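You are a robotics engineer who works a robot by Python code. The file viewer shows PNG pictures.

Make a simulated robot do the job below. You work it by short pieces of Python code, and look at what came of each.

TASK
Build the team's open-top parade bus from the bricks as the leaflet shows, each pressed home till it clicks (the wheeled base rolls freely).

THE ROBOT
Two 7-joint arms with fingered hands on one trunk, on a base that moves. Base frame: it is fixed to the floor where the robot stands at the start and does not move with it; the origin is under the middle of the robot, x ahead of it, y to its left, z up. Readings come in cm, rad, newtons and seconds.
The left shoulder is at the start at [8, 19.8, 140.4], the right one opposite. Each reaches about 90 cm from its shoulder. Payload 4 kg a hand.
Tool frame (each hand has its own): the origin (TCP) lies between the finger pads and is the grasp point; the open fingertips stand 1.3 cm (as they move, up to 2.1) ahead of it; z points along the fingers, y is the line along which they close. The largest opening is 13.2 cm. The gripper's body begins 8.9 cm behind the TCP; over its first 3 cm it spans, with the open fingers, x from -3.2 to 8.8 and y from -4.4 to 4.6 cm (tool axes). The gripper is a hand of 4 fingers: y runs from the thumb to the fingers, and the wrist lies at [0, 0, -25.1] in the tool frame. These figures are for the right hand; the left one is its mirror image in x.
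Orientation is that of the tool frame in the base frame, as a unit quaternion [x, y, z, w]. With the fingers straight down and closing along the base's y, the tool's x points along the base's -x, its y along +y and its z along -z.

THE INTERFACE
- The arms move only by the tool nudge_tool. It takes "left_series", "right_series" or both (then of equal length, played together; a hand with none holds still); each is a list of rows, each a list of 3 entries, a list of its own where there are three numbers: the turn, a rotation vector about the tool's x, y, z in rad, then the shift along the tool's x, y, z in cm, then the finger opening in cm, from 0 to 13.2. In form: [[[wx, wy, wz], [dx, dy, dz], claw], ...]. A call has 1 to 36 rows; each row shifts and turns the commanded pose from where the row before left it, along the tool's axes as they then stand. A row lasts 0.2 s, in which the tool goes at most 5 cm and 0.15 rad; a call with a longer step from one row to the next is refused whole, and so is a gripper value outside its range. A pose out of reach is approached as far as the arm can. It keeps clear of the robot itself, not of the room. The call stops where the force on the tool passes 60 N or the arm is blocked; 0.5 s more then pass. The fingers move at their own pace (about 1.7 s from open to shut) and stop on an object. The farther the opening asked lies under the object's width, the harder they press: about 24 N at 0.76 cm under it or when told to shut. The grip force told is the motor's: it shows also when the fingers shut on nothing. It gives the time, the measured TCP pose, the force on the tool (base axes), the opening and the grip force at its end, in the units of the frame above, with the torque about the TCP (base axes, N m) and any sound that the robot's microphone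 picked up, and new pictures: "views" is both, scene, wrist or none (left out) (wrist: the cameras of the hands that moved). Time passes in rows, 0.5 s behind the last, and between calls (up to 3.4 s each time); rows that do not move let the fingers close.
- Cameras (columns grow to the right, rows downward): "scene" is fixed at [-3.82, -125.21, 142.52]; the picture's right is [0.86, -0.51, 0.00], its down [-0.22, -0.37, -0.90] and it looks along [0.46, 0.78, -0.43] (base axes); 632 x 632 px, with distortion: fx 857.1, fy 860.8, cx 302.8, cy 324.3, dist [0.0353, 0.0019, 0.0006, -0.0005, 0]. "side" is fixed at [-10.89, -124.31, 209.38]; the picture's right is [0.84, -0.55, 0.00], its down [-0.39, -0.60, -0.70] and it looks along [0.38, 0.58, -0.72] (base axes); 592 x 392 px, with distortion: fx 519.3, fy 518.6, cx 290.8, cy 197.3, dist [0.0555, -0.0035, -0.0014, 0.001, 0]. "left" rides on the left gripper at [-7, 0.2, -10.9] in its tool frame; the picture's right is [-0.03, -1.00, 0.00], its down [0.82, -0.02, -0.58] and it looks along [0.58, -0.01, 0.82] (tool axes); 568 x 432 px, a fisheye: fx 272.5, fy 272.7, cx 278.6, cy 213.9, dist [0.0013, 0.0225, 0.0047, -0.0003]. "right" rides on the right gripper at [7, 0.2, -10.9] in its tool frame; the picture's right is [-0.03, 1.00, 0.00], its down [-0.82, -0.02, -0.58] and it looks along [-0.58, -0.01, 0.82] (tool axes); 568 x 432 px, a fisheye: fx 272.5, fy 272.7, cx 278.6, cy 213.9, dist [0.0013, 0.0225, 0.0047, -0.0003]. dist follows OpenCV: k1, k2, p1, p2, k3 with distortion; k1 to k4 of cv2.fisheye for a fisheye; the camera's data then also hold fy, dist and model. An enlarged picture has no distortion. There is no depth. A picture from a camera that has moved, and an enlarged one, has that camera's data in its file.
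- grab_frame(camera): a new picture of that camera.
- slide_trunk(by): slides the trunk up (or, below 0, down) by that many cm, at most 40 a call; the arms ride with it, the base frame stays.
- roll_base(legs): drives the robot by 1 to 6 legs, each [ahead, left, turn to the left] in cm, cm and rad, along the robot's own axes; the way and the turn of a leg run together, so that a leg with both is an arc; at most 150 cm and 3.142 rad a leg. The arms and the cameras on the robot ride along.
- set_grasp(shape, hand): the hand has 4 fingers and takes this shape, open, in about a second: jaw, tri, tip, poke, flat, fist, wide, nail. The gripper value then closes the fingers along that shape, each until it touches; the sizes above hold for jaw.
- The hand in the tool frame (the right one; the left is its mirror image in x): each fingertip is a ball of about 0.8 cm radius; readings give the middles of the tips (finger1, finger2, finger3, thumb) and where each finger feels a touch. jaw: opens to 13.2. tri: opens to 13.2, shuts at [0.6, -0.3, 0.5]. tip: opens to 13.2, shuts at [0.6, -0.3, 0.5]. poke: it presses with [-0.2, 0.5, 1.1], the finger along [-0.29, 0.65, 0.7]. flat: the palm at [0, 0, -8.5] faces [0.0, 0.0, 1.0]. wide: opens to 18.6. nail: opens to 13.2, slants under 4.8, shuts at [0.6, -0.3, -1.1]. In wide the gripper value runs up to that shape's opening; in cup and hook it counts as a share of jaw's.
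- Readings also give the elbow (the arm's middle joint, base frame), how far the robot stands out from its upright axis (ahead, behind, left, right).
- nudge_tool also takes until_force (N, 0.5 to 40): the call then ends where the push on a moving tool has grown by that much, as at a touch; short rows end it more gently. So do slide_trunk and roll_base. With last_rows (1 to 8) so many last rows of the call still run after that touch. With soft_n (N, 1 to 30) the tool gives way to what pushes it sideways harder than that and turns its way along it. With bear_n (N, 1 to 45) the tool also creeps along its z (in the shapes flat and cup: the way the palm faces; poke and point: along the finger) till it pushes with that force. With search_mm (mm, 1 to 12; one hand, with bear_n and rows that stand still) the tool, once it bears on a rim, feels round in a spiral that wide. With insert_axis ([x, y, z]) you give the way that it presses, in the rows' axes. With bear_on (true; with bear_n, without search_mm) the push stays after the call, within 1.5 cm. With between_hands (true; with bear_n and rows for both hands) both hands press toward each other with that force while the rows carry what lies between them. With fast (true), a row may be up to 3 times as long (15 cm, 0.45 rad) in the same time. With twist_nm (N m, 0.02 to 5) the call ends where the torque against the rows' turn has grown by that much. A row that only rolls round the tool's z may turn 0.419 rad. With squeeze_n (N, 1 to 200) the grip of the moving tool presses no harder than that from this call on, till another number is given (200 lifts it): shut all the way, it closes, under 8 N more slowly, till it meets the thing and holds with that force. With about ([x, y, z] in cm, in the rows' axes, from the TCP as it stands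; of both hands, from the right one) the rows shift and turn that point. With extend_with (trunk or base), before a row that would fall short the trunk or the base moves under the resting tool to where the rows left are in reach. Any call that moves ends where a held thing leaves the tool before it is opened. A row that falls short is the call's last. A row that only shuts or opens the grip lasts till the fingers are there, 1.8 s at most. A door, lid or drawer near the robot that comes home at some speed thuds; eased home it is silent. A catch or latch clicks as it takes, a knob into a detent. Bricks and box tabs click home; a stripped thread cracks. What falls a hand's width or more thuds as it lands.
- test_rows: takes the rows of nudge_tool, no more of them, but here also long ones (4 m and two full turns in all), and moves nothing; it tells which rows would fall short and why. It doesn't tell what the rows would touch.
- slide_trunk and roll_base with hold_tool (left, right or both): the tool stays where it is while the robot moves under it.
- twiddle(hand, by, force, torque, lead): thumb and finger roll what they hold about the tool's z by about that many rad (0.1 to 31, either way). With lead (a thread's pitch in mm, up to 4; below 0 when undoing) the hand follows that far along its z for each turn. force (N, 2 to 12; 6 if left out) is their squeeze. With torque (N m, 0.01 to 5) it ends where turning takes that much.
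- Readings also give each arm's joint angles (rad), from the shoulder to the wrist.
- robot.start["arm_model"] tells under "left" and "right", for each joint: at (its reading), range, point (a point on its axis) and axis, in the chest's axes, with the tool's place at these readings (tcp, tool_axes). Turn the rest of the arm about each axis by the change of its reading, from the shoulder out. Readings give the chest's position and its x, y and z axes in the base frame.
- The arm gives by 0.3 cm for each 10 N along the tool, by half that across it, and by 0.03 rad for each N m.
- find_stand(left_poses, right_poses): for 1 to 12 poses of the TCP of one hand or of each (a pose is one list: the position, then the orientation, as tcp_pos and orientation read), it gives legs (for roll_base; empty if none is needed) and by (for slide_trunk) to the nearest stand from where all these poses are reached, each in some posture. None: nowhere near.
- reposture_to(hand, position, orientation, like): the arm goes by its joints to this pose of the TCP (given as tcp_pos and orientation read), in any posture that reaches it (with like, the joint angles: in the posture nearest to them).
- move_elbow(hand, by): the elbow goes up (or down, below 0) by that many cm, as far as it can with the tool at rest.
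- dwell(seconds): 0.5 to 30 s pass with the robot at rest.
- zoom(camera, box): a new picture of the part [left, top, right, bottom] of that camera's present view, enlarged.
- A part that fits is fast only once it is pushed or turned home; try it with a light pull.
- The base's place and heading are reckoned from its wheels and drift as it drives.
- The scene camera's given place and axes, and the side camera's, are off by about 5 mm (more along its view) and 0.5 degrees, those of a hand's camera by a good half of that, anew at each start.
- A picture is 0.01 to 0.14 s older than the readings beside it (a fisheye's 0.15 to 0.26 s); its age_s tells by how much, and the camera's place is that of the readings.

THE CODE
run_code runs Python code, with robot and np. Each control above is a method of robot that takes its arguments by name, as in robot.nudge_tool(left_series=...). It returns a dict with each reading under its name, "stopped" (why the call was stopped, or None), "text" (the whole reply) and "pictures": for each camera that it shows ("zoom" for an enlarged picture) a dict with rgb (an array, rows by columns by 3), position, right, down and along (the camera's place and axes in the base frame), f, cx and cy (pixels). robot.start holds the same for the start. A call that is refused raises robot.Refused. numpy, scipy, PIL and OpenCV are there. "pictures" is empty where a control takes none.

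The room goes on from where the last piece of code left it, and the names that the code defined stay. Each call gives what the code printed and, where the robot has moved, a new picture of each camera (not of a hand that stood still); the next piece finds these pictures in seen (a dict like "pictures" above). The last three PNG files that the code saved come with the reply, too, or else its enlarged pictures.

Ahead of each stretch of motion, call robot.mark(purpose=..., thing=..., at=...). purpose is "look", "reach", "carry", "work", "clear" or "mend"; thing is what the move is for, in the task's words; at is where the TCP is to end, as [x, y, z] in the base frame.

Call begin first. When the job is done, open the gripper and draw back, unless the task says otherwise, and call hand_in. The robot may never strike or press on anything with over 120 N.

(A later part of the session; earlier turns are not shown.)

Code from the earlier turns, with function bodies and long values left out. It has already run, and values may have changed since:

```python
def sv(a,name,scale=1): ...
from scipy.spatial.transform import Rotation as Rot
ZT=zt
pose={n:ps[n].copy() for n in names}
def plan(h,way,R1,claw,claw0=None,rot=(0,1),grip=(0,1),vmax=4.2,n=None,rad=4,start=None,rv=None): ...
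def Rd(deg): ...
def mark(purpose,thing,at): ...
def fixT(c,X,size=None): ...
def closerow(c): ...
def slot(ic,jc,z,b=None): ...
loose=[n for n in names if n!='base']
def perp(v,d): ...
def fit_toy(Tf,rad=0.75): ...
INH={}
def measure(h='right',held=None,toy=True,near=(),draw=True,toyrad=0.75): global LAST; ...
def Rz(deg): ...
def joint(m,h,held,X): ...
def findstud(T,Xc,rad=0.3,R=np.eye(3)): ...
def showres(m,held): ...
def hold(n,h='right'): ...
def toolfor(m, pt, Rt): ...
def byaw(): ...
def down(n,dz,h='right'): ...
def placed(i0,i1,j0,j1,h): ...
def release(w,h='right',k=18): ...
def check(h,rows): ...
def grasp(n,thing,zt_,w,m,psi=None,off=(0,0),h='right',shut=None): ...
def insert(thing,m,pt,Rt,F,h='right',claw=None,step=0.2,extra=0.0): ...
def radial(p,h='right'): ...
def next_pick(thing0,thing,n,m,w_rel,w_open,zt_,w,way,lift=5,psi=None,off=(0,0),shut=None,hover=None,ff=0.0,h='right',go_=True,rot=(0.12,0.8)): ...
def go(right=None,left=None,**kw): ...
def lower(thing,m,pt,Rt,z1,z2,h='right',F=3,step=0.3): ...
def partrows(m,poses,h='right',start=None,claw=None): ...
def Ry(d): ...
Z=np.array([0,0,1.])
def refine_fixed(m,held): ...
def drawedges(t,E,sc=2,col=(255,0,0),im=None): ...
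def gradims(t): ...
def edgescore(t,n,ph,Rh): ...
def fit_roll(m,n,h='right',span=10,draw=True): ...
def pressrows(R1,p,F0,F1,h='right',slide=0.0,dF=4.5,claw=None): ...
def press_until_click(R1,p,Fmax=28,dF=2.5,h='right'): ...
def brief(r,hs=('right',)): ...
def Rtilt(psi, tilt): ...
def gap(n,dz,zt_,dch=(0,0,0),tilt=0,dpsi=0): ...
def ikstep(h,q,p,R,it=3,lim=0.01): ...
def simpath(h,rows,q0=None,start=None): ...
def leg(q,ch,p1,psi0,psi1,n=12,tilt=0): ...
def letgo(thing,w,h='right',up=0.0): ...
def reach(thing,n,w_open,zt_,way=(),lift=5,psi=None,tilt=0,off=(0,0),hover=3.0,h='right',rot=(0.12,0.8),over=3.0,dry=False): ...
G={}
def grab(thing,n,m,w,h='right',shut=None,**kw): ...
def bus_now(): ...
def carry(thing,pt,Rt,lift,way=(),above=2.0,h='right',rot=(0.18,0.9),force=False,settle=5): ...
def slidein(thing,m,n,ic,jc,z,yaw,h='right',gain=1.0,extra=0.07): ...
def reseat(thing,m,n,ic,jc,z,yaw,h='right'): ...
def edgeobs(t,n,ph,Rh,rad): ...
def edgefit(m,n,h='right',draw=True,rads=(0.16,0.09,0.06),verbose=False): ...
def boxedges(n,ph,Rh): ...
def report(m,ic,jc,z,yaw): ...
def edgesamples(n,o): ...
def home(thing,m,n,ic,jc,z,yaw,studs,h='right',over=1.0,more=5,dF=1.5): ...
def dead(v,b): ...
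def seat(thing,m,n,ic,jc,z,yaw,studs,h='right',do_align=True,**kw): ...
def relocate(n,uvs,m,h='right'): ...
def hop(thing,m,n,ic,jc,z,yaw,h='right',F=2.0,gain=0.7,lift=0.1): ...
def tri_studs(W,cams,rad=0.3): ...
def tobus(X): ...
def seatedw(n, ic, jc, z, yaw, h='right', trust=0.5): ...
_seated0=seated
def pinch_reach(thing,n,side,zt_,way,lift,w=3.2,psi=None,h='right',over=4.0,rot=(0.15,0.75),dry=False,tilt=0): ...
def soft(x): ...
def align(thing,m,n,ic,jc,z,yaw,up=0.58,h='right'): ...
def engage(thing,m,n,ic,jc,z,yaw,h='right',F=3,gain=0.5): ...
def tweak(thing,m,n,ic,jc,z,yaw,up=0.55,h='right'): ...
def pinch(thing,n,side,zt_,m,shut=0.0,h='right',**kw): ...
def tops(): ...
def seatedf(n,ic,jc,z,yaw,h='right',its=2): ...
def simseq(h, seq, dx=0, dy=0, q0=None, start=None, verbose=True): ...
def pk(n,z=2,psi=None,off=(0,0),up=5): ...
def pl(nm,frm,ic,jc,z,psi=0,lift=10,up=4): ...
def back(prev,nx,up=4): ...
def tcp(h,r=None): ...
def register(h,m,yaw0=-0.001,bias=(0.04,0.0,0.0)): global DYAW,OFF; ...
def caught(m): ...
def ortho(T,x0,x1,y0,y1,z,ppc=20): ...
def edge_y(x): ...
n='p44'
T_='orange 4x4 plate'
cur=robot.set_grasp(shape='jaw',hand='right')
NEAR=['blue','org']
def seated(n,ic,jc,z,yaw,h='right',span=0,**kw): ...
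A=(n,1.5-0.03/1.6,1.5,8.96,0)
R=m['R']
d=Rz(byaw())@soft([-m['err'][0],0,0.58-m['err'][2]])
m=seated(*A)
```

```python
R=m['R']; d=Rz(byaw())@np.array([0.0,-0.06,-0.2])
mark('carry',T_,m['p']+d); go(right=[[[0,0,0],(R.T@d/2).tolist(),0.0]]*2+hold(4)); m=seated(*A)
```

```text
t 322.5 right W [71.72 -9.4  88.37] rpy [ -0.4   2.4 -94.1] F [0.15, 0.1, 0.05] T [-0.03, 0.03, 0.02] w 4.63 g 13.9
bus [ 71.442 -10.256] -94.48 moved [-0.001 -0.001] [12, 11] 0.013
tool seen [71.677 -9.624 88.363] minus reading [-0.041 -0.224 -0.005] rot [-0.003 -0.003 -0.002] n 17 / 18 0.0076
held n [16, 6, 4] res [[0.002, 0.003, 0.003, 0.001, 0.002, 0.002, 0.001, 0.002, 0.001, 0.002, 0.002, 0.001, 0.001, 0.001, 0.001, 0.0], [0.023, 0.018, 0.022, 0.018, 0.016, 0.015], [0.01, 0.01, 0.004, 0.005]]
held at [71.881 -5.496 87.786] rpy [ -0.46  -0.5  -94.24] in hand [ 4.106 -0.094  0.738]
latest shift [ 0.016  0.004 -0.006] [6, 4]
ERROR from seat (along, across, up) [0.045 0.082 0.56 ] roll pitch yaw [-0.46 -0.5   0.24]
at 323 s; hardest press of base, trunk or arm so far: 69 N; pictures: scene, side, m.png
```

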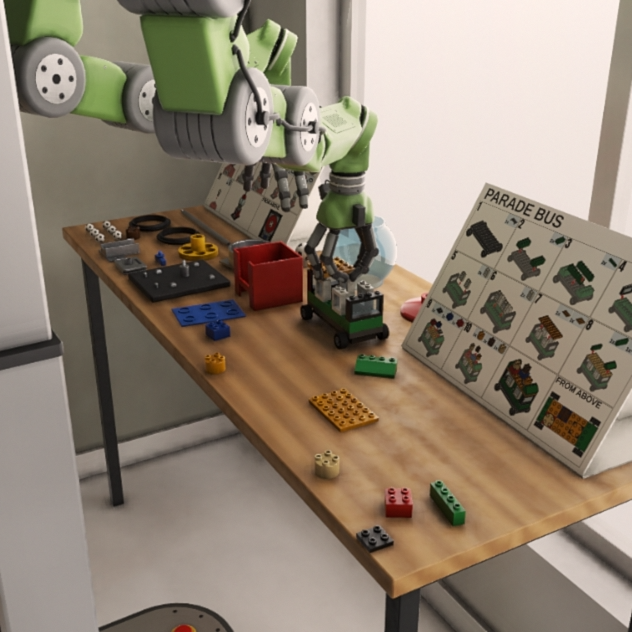

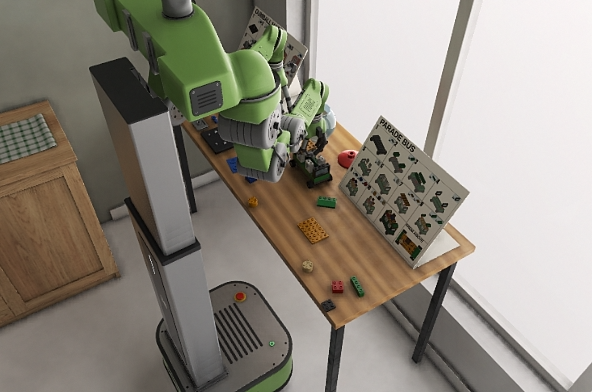

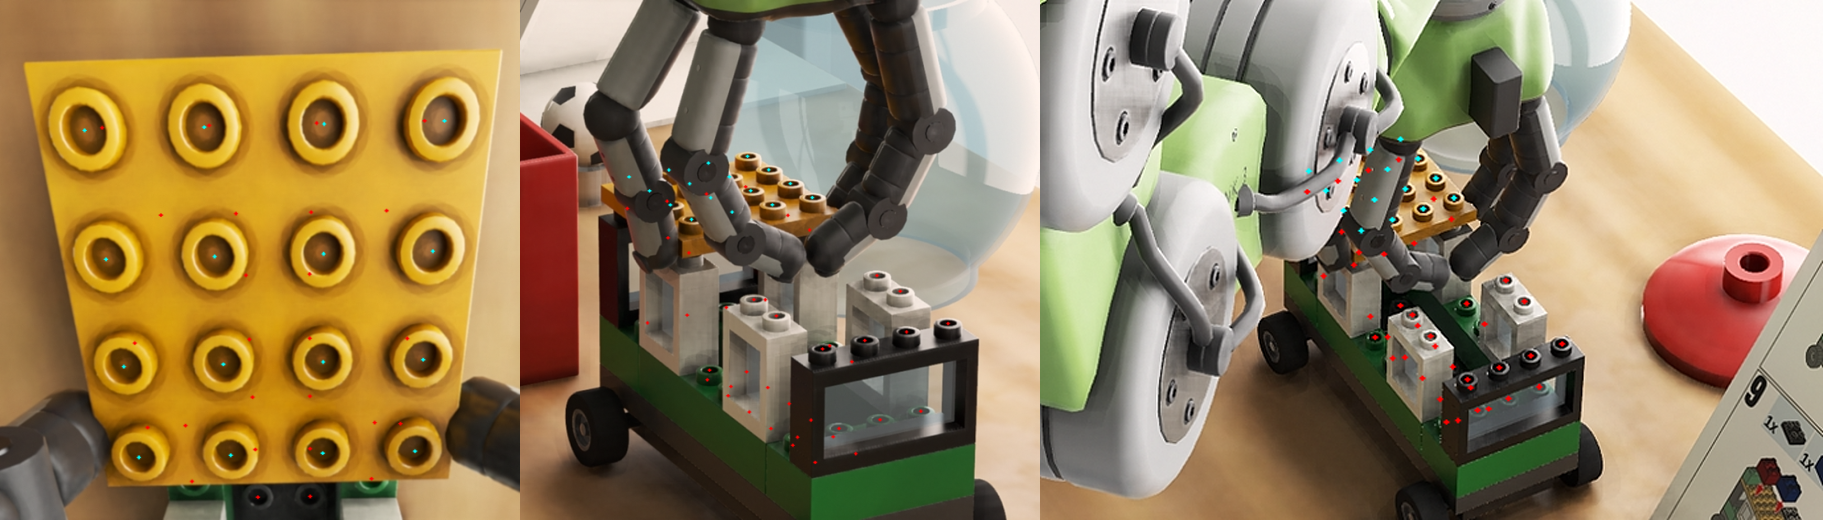

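```python
R=m['R']; d=Rz(byaw())@np.array([-0.035,-0.065,-0.02])
mark('carry',T_,m['p']+d); go(right=[[[0,0,0],(R.T@d/2).tolist(),0.0]]*2+hold(4)); m=seated(*A)
if np.abs(m['err'][:2]).max()<0.04: m=engage(T_,m,*A,F=2)
```

```text
t 323.8 right W [71.49 -9.38 88.3 ] rpy [ -0.4   2.4 -94.1] F [-0.08, -0.13, 0.06] T [-0.01, -0.01, -0.01] w 4.63 g 14.3
bus [ 71.443 -10.256] -94.49 moved [0.001 0.001] [12, 11] 0.0117
tool seen [71.577 -9.566 88.275] minus reading [ 0.089 -0.186 -0.023] rot [-0.002 -0.003 -0.002] n 17 / 18 0.0046
held n [16, 6, 3] res [[0.003, 0.007, 0.003, 0.003, 0.002, 0.003, 0.001, 0.0, 0.001, 0.001, 0.002, 0.003, 0.0, 0.001, 0.003, 0.006], [0.003, 0.001, 0.009, 0.004, 0.009, 0.008], [0.022, 0.026, 0.026]]
held at [71.786 -5.436 87.711] rpy [ -0.25  -0.5  -94.24] in hand [ 4.108 -0.091  0.73 ]
latest shift [ 0.005  0.019 -0.001] [6, 3]
ERROR from seat (along, across, up) [-0.021 -0.031  0.49 ] roll pitch yaw [-0.25 -0.5   0.24]
t 325.1 right W [71.58 -9.49 88.25] rpy [ -0.4   2.4 -94.2] F [0.48, -0.46, 0.8] T [0.02, 0.01, -0.03] w 4.63 g 14.1
bus [ 71.429 -10.22 ] -94.33 moved [-0.014  0.036] [12, 10] 0.0119
tool seen [71.547 -9.58  88.103] minus reading [-0.031 -0.09  -0.145] rot [-0.002 -0.003  0.   ] n 18 / 18 0.0051
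held n [16, 6, 3] res [[0.004, 0.007, 0.002, 0.003, 0.003, 0.003, 0.001, 0.002, 0.001, 0.001, 0.002, 0.006, 0.0, 0.0, 0.003, 0.008], [0.014, 0.008, 0.016, 0.007, 0.011, 0.006], [0.017, 0.019, 0.019]]
held at [71.771 -5.444 87.605] rpy [ -0.08   1.03 -94.33] in hand [ 4.118 -0.078  0.664]
latest shift [0.012 0.015 0.002] [6, 4]
ERROR from seat (along, across, up) [ 0.026 -0.009  0.386] roll pitch yaw [-0.08  1.03  0.  ]
NOT CAUGHT
at 325 s; hardest press of base, trunk or arm so far: 69 N; pictures: scene, side, m.png
```

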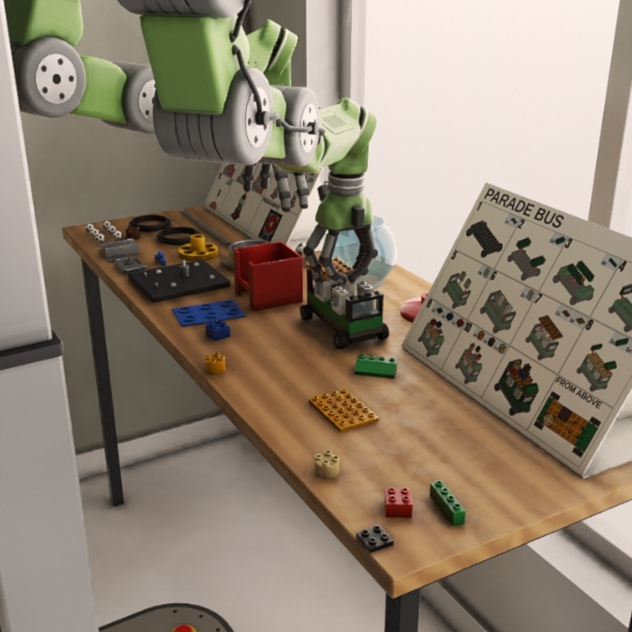

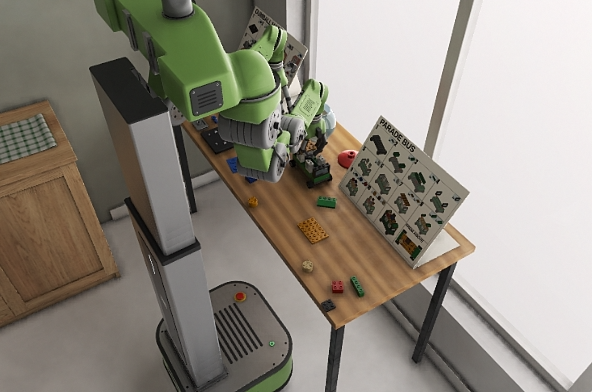

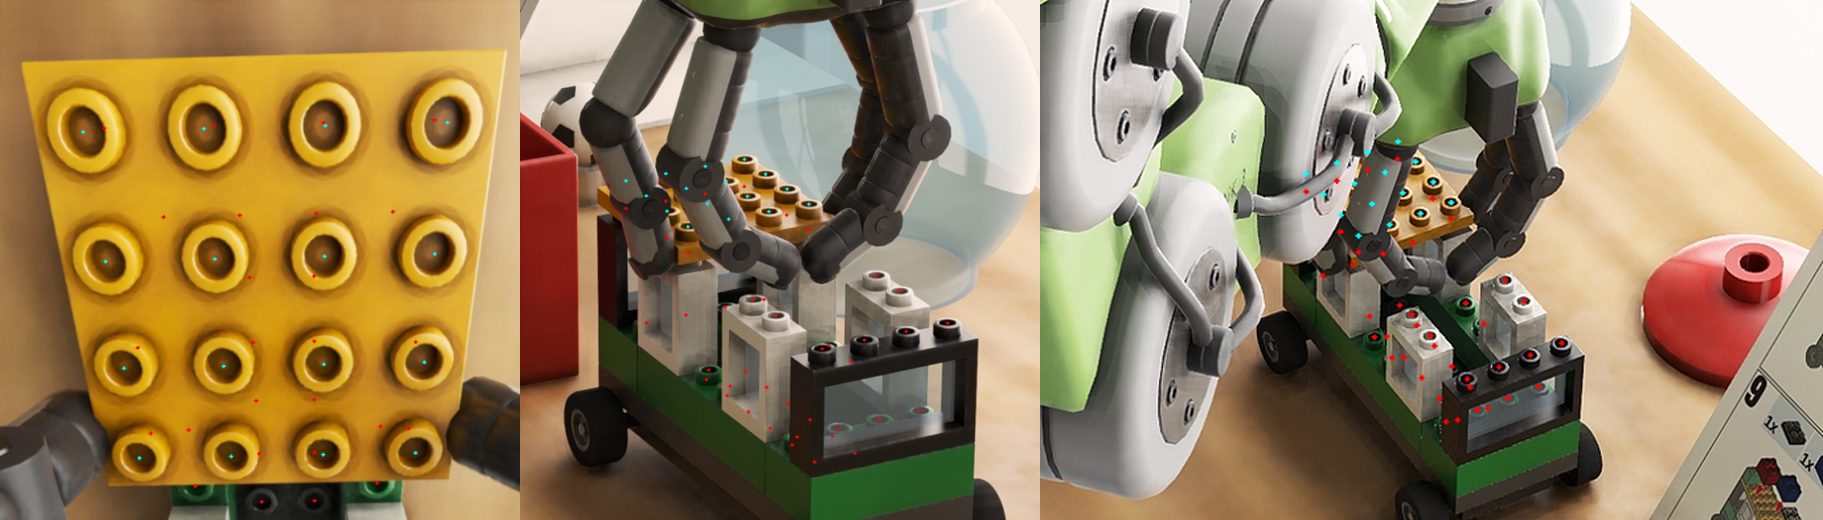

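```python
R=m['R']; piv=np.array([1.81,0,0.47]); print(cur['right_joint angles'])
ang=np.radians(9.6)/5
# rotation about tool y that raises the x=-1.8 pair (tool z points down)
w=np.array([0,-ang,0]); Dm=Rot.from_rotvec(w).as_matrix(); print('idle pair dz per row',(Dm@(np.array([-1.8,0,0.47])-piv)+piv)[2]-0.47)
rows=[[w.tolist(),(piv-Dm@piv).tolist(),0.0]]*5+hold(3)
s=simpath('right',rows); print(s[-1].round(2)); print(check('right',rows))
```

```text
[-0.675, 0.325, 0.775, 0.379, 0.574, -1.747, 1.278]
idle pair dz per row -0.12094962158686806
[-0.73  0.55  0.61  0.25  0.48 -1.8   1.37 14.46]
8 rows; column gap 12.9 joint margin 0.21 4 every row is in reach
True
at 325 s; hardest press of base, trunk or arm so far: 69 N; pictures: scene, side
```

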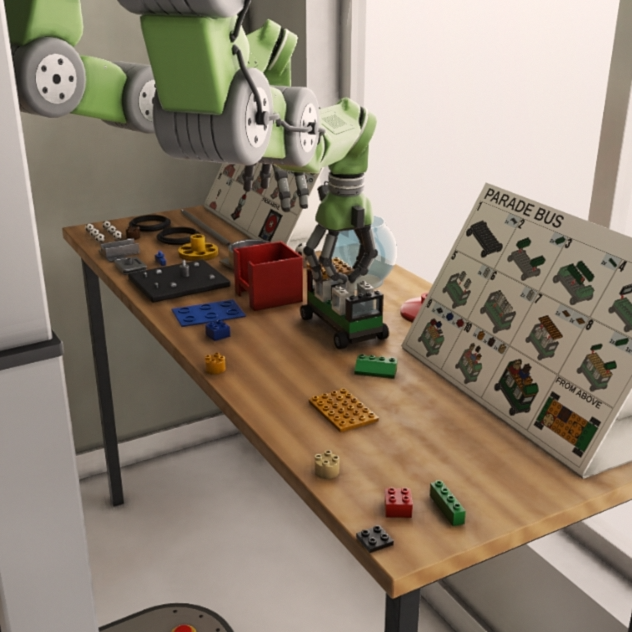

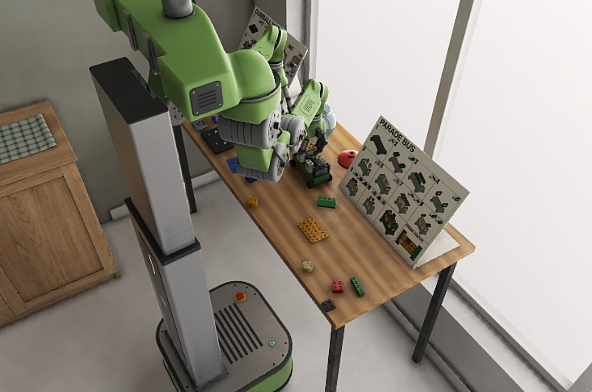

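```python
mark('work',T_,m['p']+[0,0,0.3]); go(right=rows,bear_n=3); print(cur['right_fingertips'],cur.get('right_touch'))
p,R=tcp('right'); INH['right']=(R.T@(m['ph']-(p+[0.05,-0.2,-0.03])),R.T@m['Rh'])
m=seated(*A)
```

```text
t 327.1 right W [71.6  -9.28 88.34] rpy [  0.   -7.1 -94.3] F [-0.11, -0.24, 3.21] T [0.07, -0.02, 0.0] w 4.63 g 14.1
[[1.81, 3.6, 0.47], [-1.85, 0.9, -0.16], [-1.82, -0.83, -0.11], [1.83, -3.71, 0.47]] [[1.81, 3.17, 0.5], None, None, [1.78, -3.21, 0.52]]
bus [ 71.426 -10.232] -94.31 moved [-0.003 -0.012] [12, 10] 0.0121
tool seen [71.578 -9.515 88.289] minus reading [-0.019 -0.236 -0.049] rot [ 0.001 -0.002 -0.001] n 14 / 14 0.0041
held n [16, 7, 5] res [[0.002, 0.003, 0.003, 0.002, 0.002, 0.002, 0.001, 0.001, 0.003, 0.001, 0.001, 0.001, 0.003, 0.002, 0.002, 0.002], [0.02, 0.022, 0.016, 0.018, 0.003, 0.013, 0.015], [0.036, 0.025, 0.036, 0.033, 0.036]]
held at [71.792 -5.464 87.595] rpy [ -0.04   1.7  -94.5 ] in hand [ 4.111 -0.096  0.193]
latest shift [-0.006  0.03  -0.012] [7, 6]
ERROR from seat (along, across, up) [ 0.018 -0.001  0.363] roll pitch yaw [-0.04  1.7  -0.19]
at 327 s; hardest press of base, trunk or arm so far: 69 N; pictures: scene, right, side, m.png
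```

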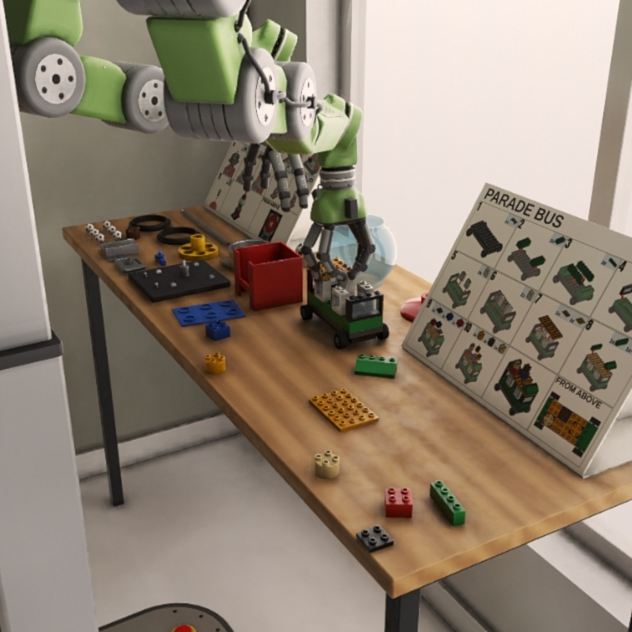

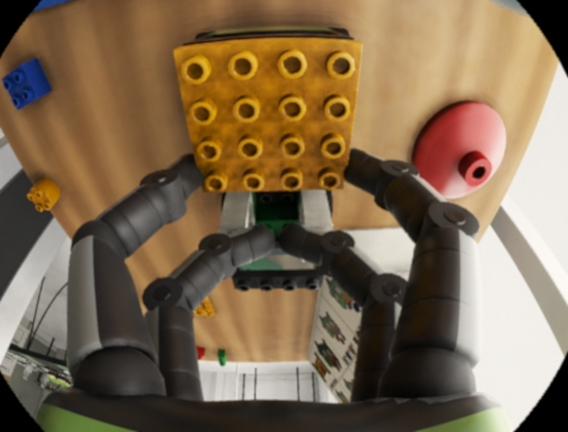

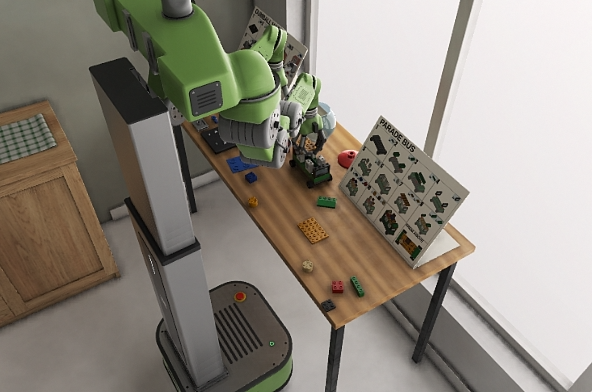

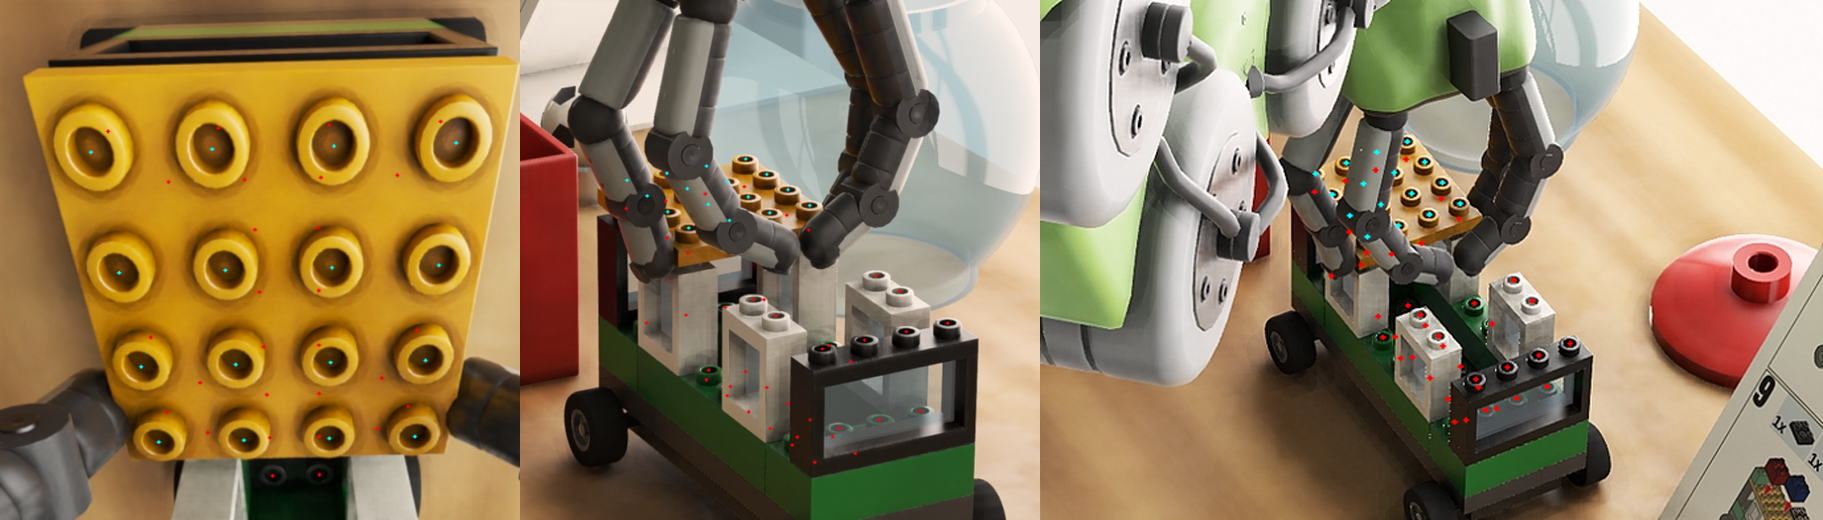

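```python
p,R=m['p'],m['R']; ph,Rh=m['ph'],m['Rh']
rows=[[[0,0,0],(R.T@(0.1*Z)).tolist(),0.0]]+closerow(7.5)+[[[0,0,0],[0,0,0],7.5]]
mark('clear',T_,p); go(right=rows); print(cur['right_fingertips'])
Rg=Rd(byaw()); g=np.r_[slot(1.5,1.5,0)[:2],ph[2]+2.05]; G['right']=(g,Rg); p=p+0.0*Z
rows=[[[0,0,0],(R.T@(d*Z)).tolist(),7.5] for d in (0.7,1.2)]+plan('right',[p+[0,0,3.0],g+[0,0,1.0]],Rg,1.6,claw0=1.6,start=(p+1.9*Z,R),n=6,rad=1)+[[[0,0,0],[0,0,0],1.6]]*4
for k in (2,): rows[k][2]=6.5
if check('right',rows):
    mark('reach',T_,g); go(right=rows,until_force=4); print(cur['right_fingertips'],cur.get('right_touch'),cur['right_joint angles'])
    p,R=tcp('right'); INH['right']=(R.T@(ph-(p+[0.0,-0.2,-0.03])),R.T@Rh); m=seated(*A); print('to go',m['R'].T@(m['ph']+2.05*Z-m['p']))
```

```text
t 328.9 right W [71.5  -9.23 88.25] rpy [ -0.1  -7.1 -94.3] F [-0.08, -0.41, -0.11] T [-0.01, 0.0, -0.01] w 7.55 g 0.0
[[1.85, 4.64, 0.47], [-1.77, 4.48, 0.5], [-1.77, -4.53, 0.56], [1.75, -4.65, 0.47]]
12 rows; column gap 13.6 joint margin 0.23 4 every row is in reach
t 332.7 right W [71.63 -5.14 90.73] rpy [ -0.3  -0.2 -94.2] F [0.17, -0.05, 0.05] T [0.02, 0.0, 0.01] w 1.61 g 0.1
[[1.77, 1.67, 0.63], [-1.85, 1.56, 0.46], [-1.8, -1.63, 0.5], [1.83, -1.66, 0.51]] None [-0.747, 0.539, 0.658, 0.272, 0.552, -1.773, 1.367]
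bus [ 71.426 -10.222] -94.32 moved [0.   0.01] [12, 10] 0.0126
tool seen [71.687 -5.427 90.709] minus reading [ 0.054 -0.288 -0.019] rot [-0.001 -0.003 -0.001] n 20 / 20 0.0047
held n [12, 11, 8] res [[0.006, 0.002, 0.001, 0.003, 0.004, 0.018, 0.01, 0.003, 0.002, 0.001, 0.003, 0.006], [0.001, 0.009, 0.014, 0.005, 0.004, 0.005, 0.006, 0.005, 0.004, 0.004, 0.004], [0.018, 0.018, 0.017, 0.013, 0.007, 0.016, 0.019, 0.021]]
held at [71.783 -5.451 87.589] rpy [ -0.05   1.67 -94.45] in hand [-0.006  0.104  3.12 ]
latest shift [ 0.008  0.022 -0.011] [12, 8]
ERROR from seat (along, across, up) [0.023 0.003 0.357] roll pitch yaw [-0.05  1.67 -0.13]
to go [-0.012  0.1    1.07 ]
at 333 s; hardest press of base, trunk or arm so far: 69 N; pictures: scene, right, side, m.png
```

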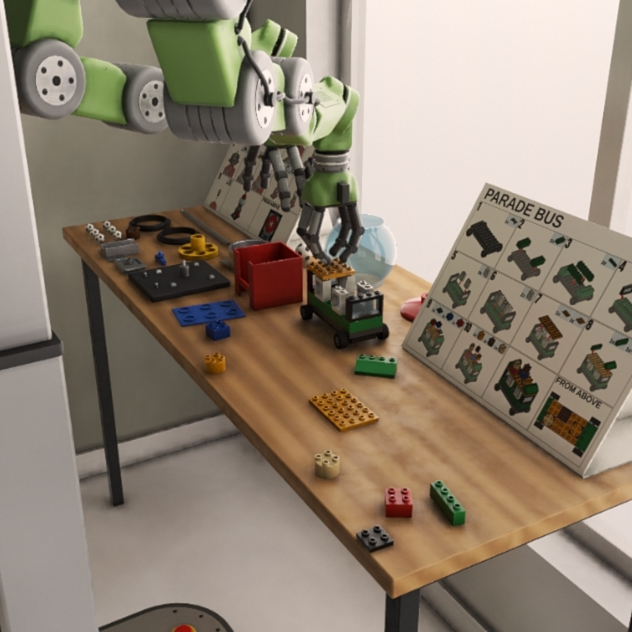

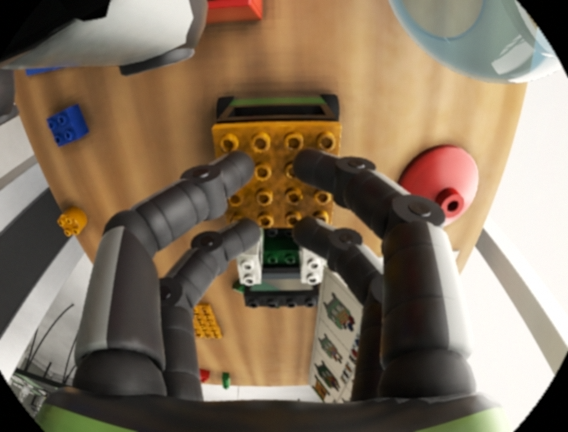

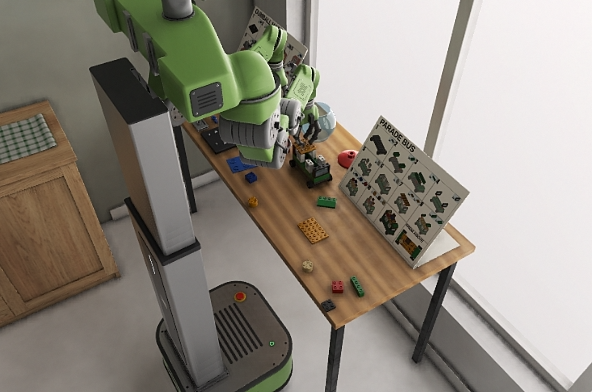

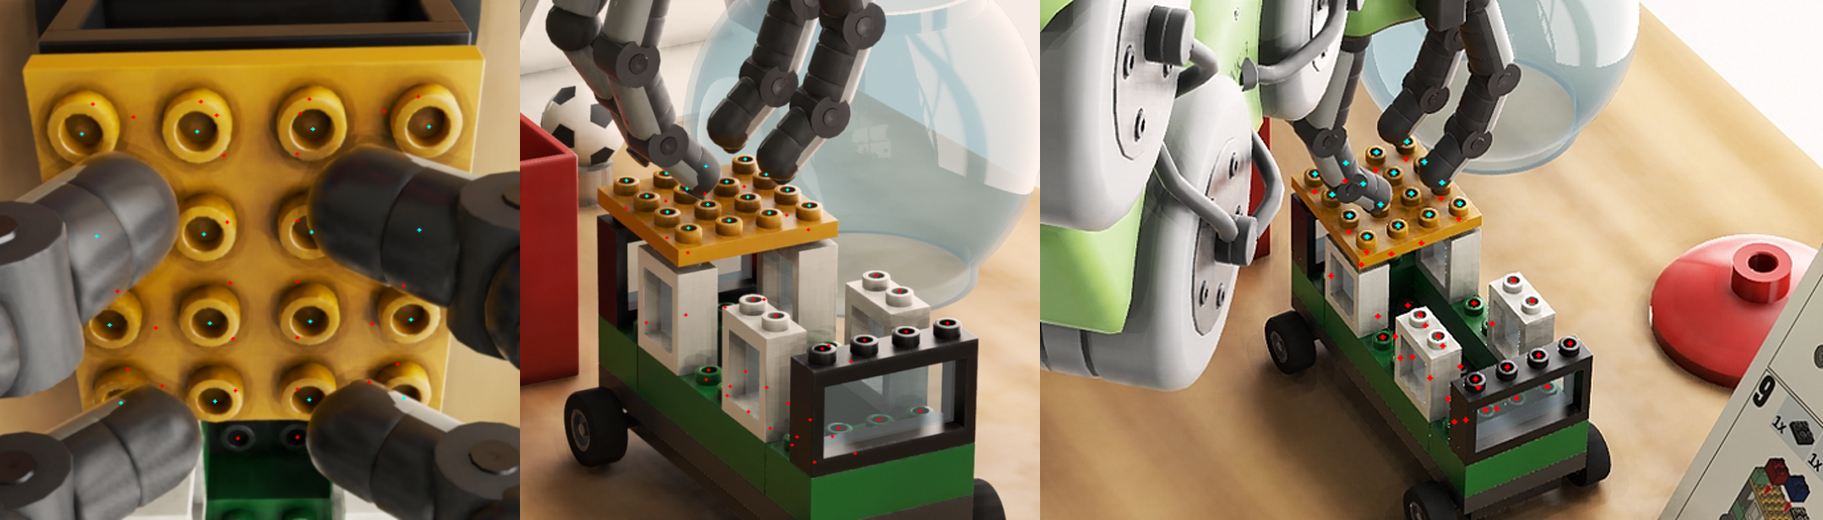

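```python
print(cur['left_contact_force'],cur.get('left_mean force'),cur.get('left_touch'),tcp('left')[0],cur['hardest press of base, trunk or arm so far'])
f=robot.grab_frame(camera='left')['pictures']['left']; sv(f['rgb'],'a.png',1.6)
sv(fixT('scene',np.array([71,2,101.]),150)['rgb'],'b.png')
```

```text
[-0.7, -1.8, 1.0] [0.12, -0.12, 0.01] None [69.155  9.998 98.128] 69 N
at 333 s; hardest press of base, trunk or arm so far: 69 N; pictures: a.png, b.png
```

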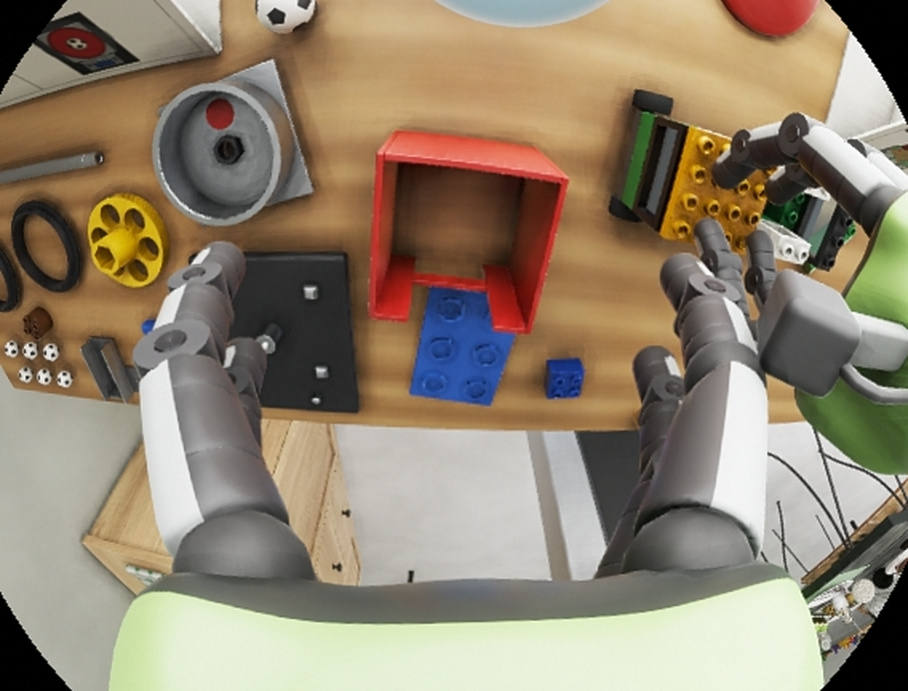

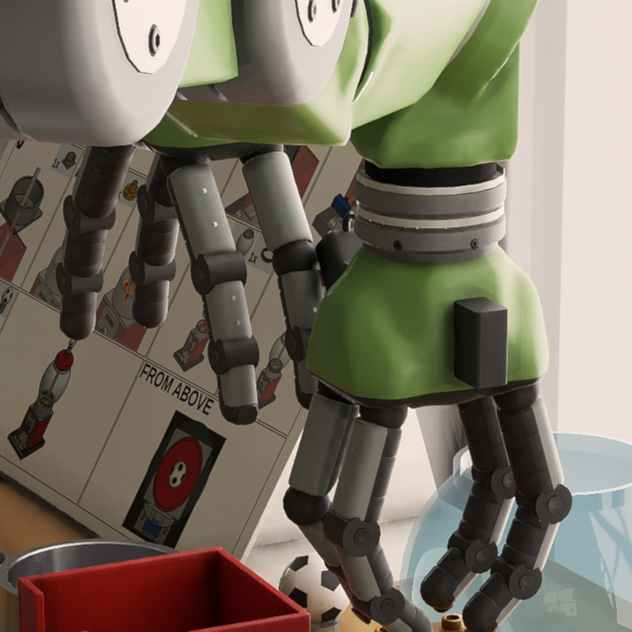

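```python
pl_,Rl=tcp('left'); rowsL=plan('left',[pl_+[-5,9,0]],Rl,13.2,vmax=2.6)
if check('left',rowsL):
    mark('clear','left hand',pl_+[-5,9,0]); go(left=rowsL+hold(2,'left'))
    m=seated(*A); e=m['R'].T@(m['ph']+2.05*Z-m['p']); print(e)
    mark('work',T_,m['ph']+2.05*Z)
    go(right=[[[0,0,0],[0.6*e[0],0.5*e[1],0.35],1.6],[[0,0,0],[0,0,0.35],1.6],[[0,0,0],[0,0,e[2]-0.75],1.6]]+pressrows(m['R'],m['p'],0,4,dF=2.5)+hold(3),until_force=8); print(cur['right_fingertips'],cur.get('right_touch'))
    INH['right']=(np.array([0,0,2.05]),INH['right'][1]); m=seated(*A)
```

```text
7 rows; column gap 4.4 joint margin 0.02 7 every row is in reach
t 335.4 left W [64.08 18.86 98.13] rpy [-0.   0.1 -0.3] F [-0.36, 0.09, 0.21] T [0.0, 0.01, -0.03] w 13.18 g 0.1
bus [ 71.43  -10.222] -94.36 moved [ 0.004 -0.   ] [12, 11] 0.013
tool seen [71.708 -5.472 90.701] minus reading [-0.065 -0.183  0.053] rot [-0.001 -0.003 -0.001] n 20 / 20 0.0052
held n [11, 11, 8] res [[0.008, 0.003, 0.003, 0.005, 0.005, 0.012, 0.002, 0.003, 0.005, 0.001, 0.007], [0.004, 0.012, 0.015, 0.009, 0.007, 0.004, 0.001, 0.008, 0.008, 0.004, 0.005], [0.01, 0.014, 0.015, 0.013, 0.004, 0.012, 0.013, 0.015]]
held at [71.78  -5.443 87.586] rpy [ -0.08   1.72 -94.43] in hand [0.046 0.077 3.114]
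latest shift [ 0.009  0.017 -0.008] [11, 9]
ERROR from seat (along, across, up) [ 0.021 -0.006  0.359] roll pitch yaw [-0.08  1.72 -0.07]
[0.038 0.072 1.064]
t 337.2 right W [71.83 -5.05 89.65] rpy [ -0.2  -0.1 -94.2] F [0.63, 0.35, 2.8] T [0.02, 0.05, -0.01] w 1.51 g 0.0
[[1.76, 1.63, 0.52], [-1.85, 1.56, 0.46], [-1.8, -1.63, 0.5], [1.82, -1.57, 0.52]] [[2.19, 1.59, 1.17], None, None, [2.19, -1.71, 1.07]]
bus [ 71.427 -10.185] -94.3 moved [-0.003  0.037] [12, 11] 0.0135
tool seen [71.783 -5.347 89.574] minus reading [-0.05  -0.298 -0.074] rot [ 0.001 -0.003 -0.001] n 18 / 18 0.0028
held n [7, 9, 6] res [[0.011, 0.005, 0.005, 0.005, 0.0, 0.005, 0.003], [0.006, 0.007, 0.013, 0.005, 0.005, 0.004, 0.004, 0.006, 0.006], [0.015, 0.012, 0.019, 0.016, 0.01, 0.01]]
held at [71.785 -5.407 87.555] rpy [  0.16   0.6  -94.31] in hand [-0.057  0.008  2.018]
latest shift [ 0.005  0.016 -0.009] [10, 7]
ERROR from seat (along, across, up) [0.022 0.003 0.326] roll pitch yaw [ 0.16  0.6  -0.01]
at 337 s; hardest press of base, trunk or arm so far: 69 N; pictures: scene, right, left, side, m.png
```

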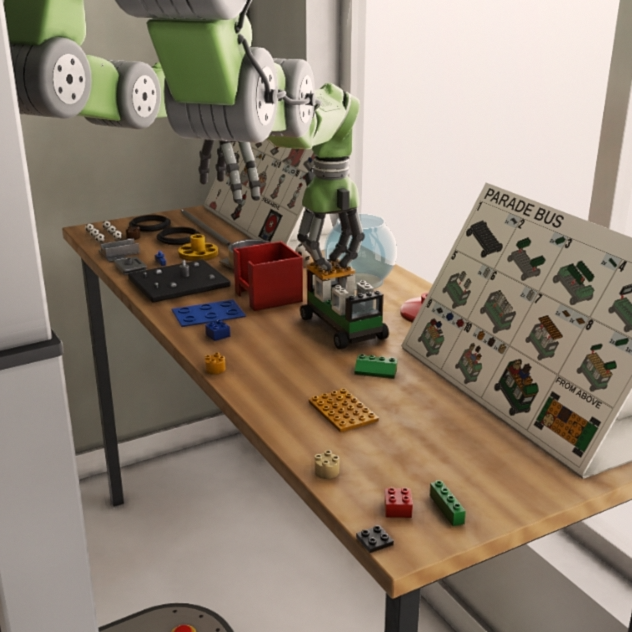

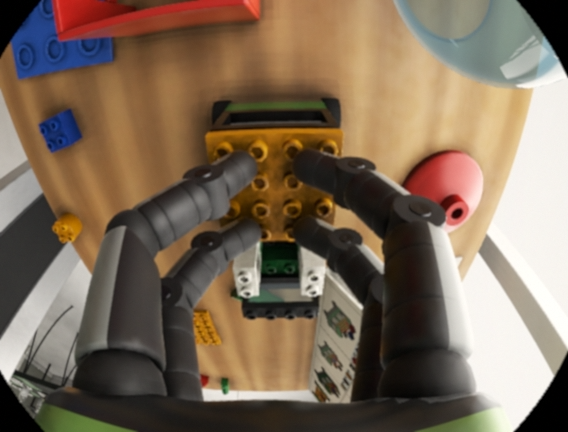

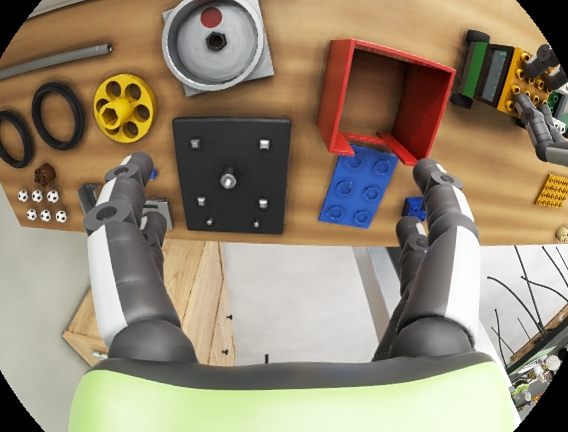

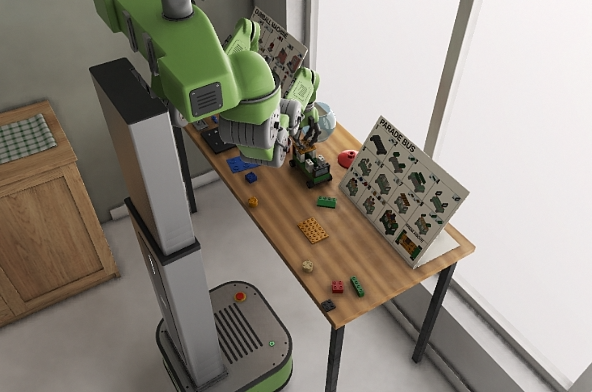

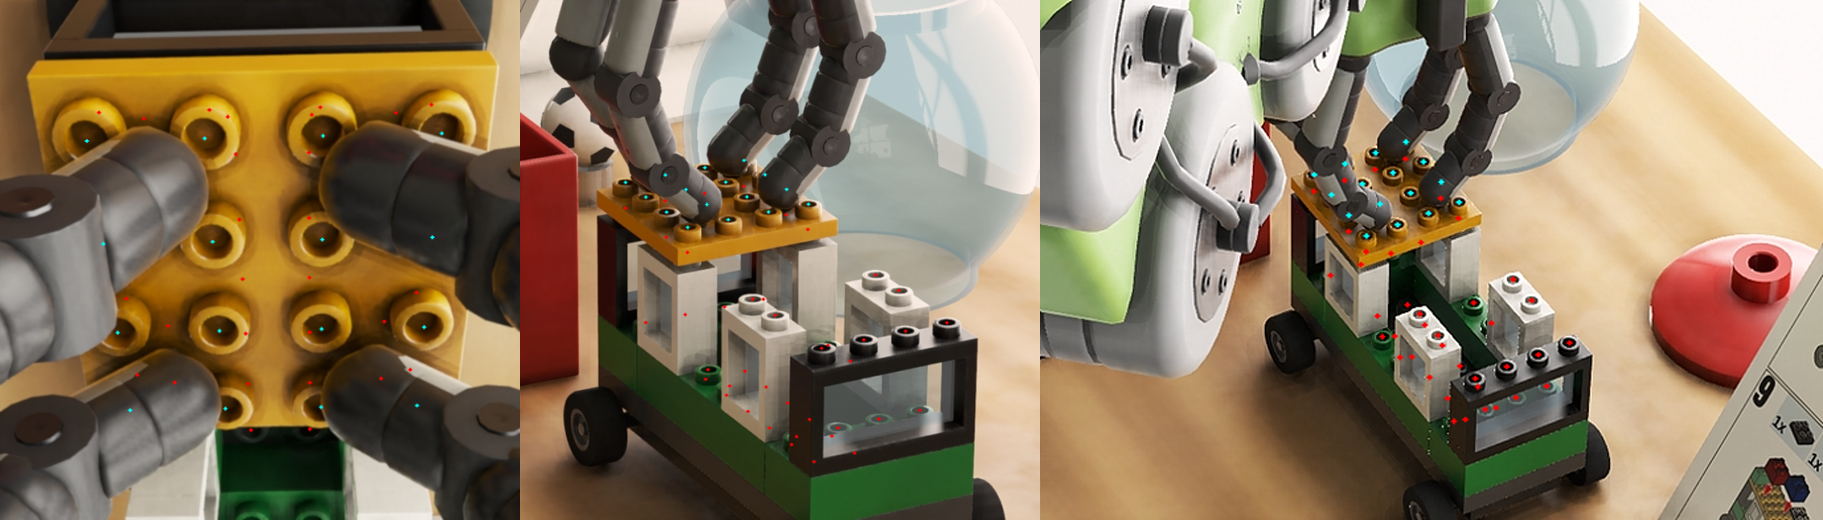

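```python
mark('work',T_,m['p']-0.33*Z)
go(right=pressrows(m['R'],m['p'],2.8,12,dF=3.5)+hold(2))
m=home(T_,m,*A,8,over=2.0,more=8,dF=2.0); print(cur['right_fingertips'],cur.get('right_touch'))
```

```text
t 338.7 right W [71.81 -5.27 89.57] rpy [  0.1   0.2 -94.4] F [1.59, -0.26, 10.87] T [0.11, -0.07, -0.04] w 1.45 g 0.1
t 341.0 right W [71.67 -5.05 89.25] rpy [  0.4   0.6 -94.2] F [1.07, -0.25, 20.9] T [0.11, -0.08, -0.05] w 1.42 g 0.1
  > heard: click
bus [ 71.426 -10.193] -94.31 moved [-0.001 -0.008] [12, 11] 0.0123
tool seen [71.796 -5.345 89.197] minus reading [ 0.123 -0.296 -0.051] rot [-0.002 -0.002 -0.003] n 20 / 20 0.0039
held n [8, 9, 5] res [[0.01, 0.006, 0.007, 0.005, 0.001, 0.007, 0.005, 0.004], [0.006, 0.006, 0.006, 0.007, 0.005, 0.003, 0.009, 0.007, 0.002], [0.022, 0.012, 0.037, 0.008, 0.012]]
held at [71.785 -5.414 87.225] rpy [  0.08   0.04 -94.32] in hand [-0.087 -0.024  1.971]
latest shift [ 0.007  0.018 -0.008] [9, 5]
ERROR from seat (along, across, up) [ 0.019  0.005 -0.003] roll pitch yaw [ 0.08  0.04 -0.01]
CLICK
[[1.88, 1.57, 0.52], [-1.78, 1.45, 0.48], [-1.87, -1.5, 0.48], [1.83, -1.52, 0.5]] [[2.27, 1.79, 1.1], [-2.3, 2.03, 1.03], [-2.24, -2.03, 0.97], [2.2, -1.75, 1.14]]
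at 341 s; hardest press of base, trunk or arm so far: 69 N; pictures: scene, right, side, m.png
```

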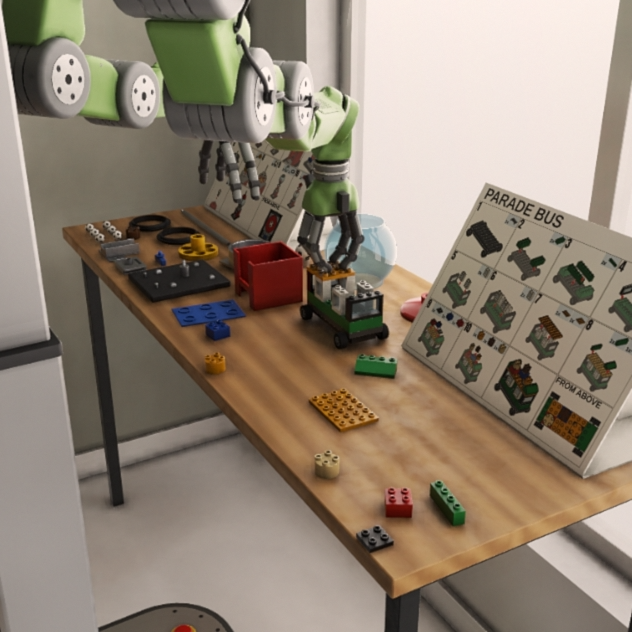

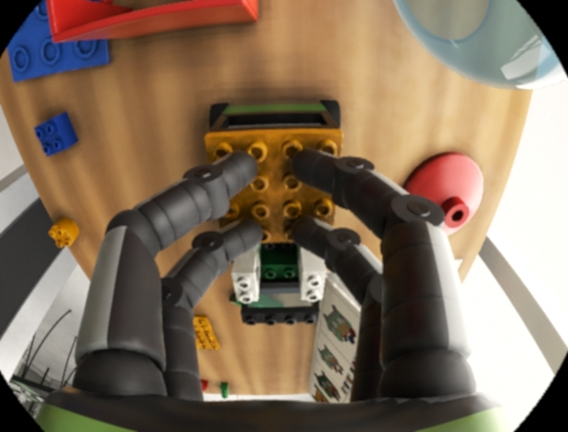

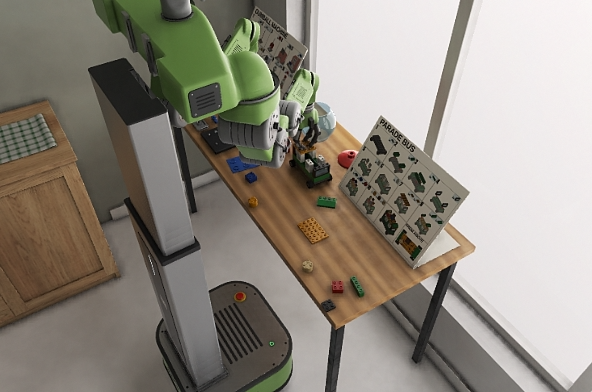

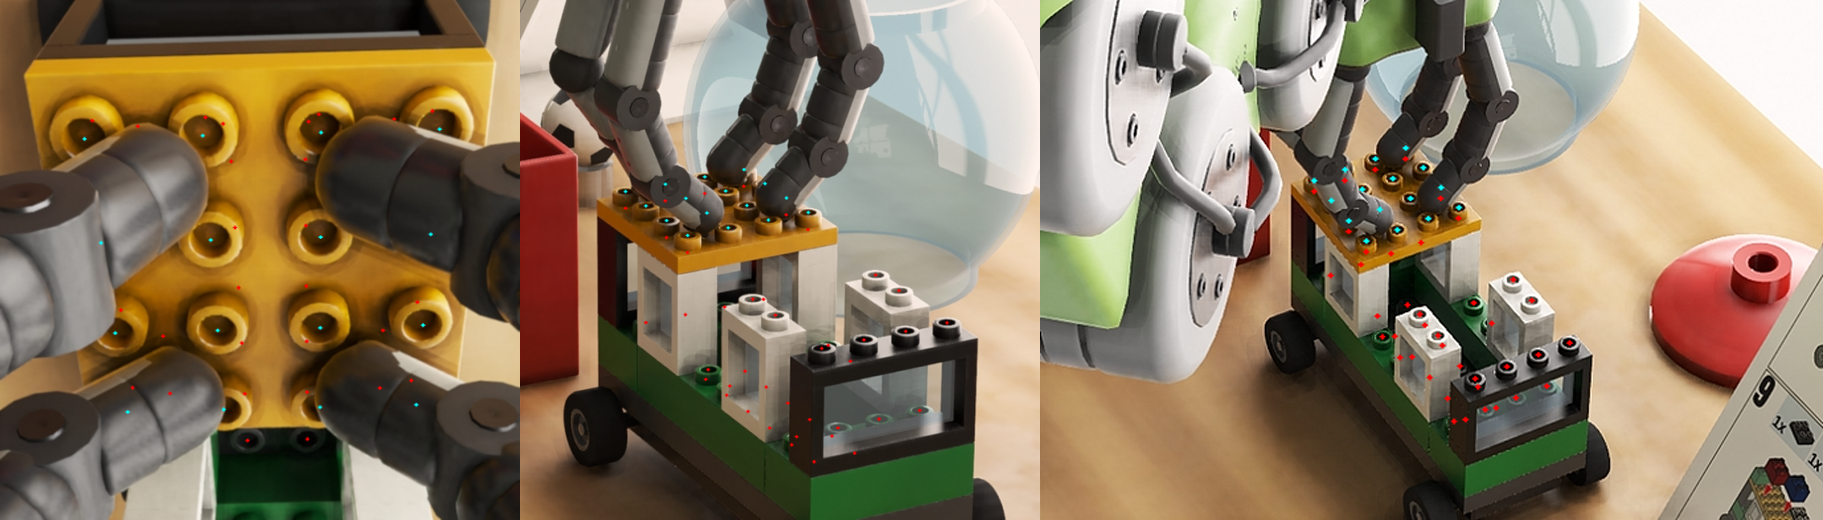

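```python
placed(0,3,0,3,0.64); INH.pop('right',None)
p,R=tcp('right'); F=cur['right_mean force']
rows0=pressrows(R,p,F[2],0,dF=11)+[[[0,0,0],(R.T@(0.5*Z)).tolist(),1.6]]
n='p46'; T_='orange 4x6 plate'
g=np.r_[pose[n][:2],ZT+2.05]; Rg=Rd(np.degrees(pose[n][2])); G['right']=(g,Rg); p0=p+0.5*Z+np.array([0,-0.25,0])
rows=rows0+plan('right',[p0+[0,0,2.0],np.array([60,-20,ZT+12]),g+[0,0.5,4.0],g+[0,0,1.1]],Rg,1.6,start=(p0,R),rot=(0.2,0.8),rad=4)+hold(4)
if check('right',rows):
    mark('reach',T_,g); go(right=rows)
    m=measure('right',None,toy=False,near=['p46','tan','slope'],draw=False); print(m['R'].T@(g-m['p'])); bus_now()
```

```text
19 rows; column gap 6.9 joint margin 0.2 3 every row is in reach
t 344.9 right W [ 55.71 -33.94  81.89] rpy [ -0.9  -0.6 -92.5] F [0.07, 0.2, 0.09] T [-0.01, -0.04, -0.01] w 1.63 g 0.0
tool seen [ 55.886 -34.377  81.868] minus reading [ 0.179 -0.439 -0.02 ] rot [ 0.001 -0.003 -0.001] n 20 / 20 0.0014
[0.398 0.092 1.553]
bus [ 71.401 -10.438] -94.24 [6, 16] 0.005
at 345 s; hardest press of base, trunk or arm so far: 69 N; pictures: scene, right, side, 1379_zoom.png, 1380_zoom.png, 1381_zoom.png
```

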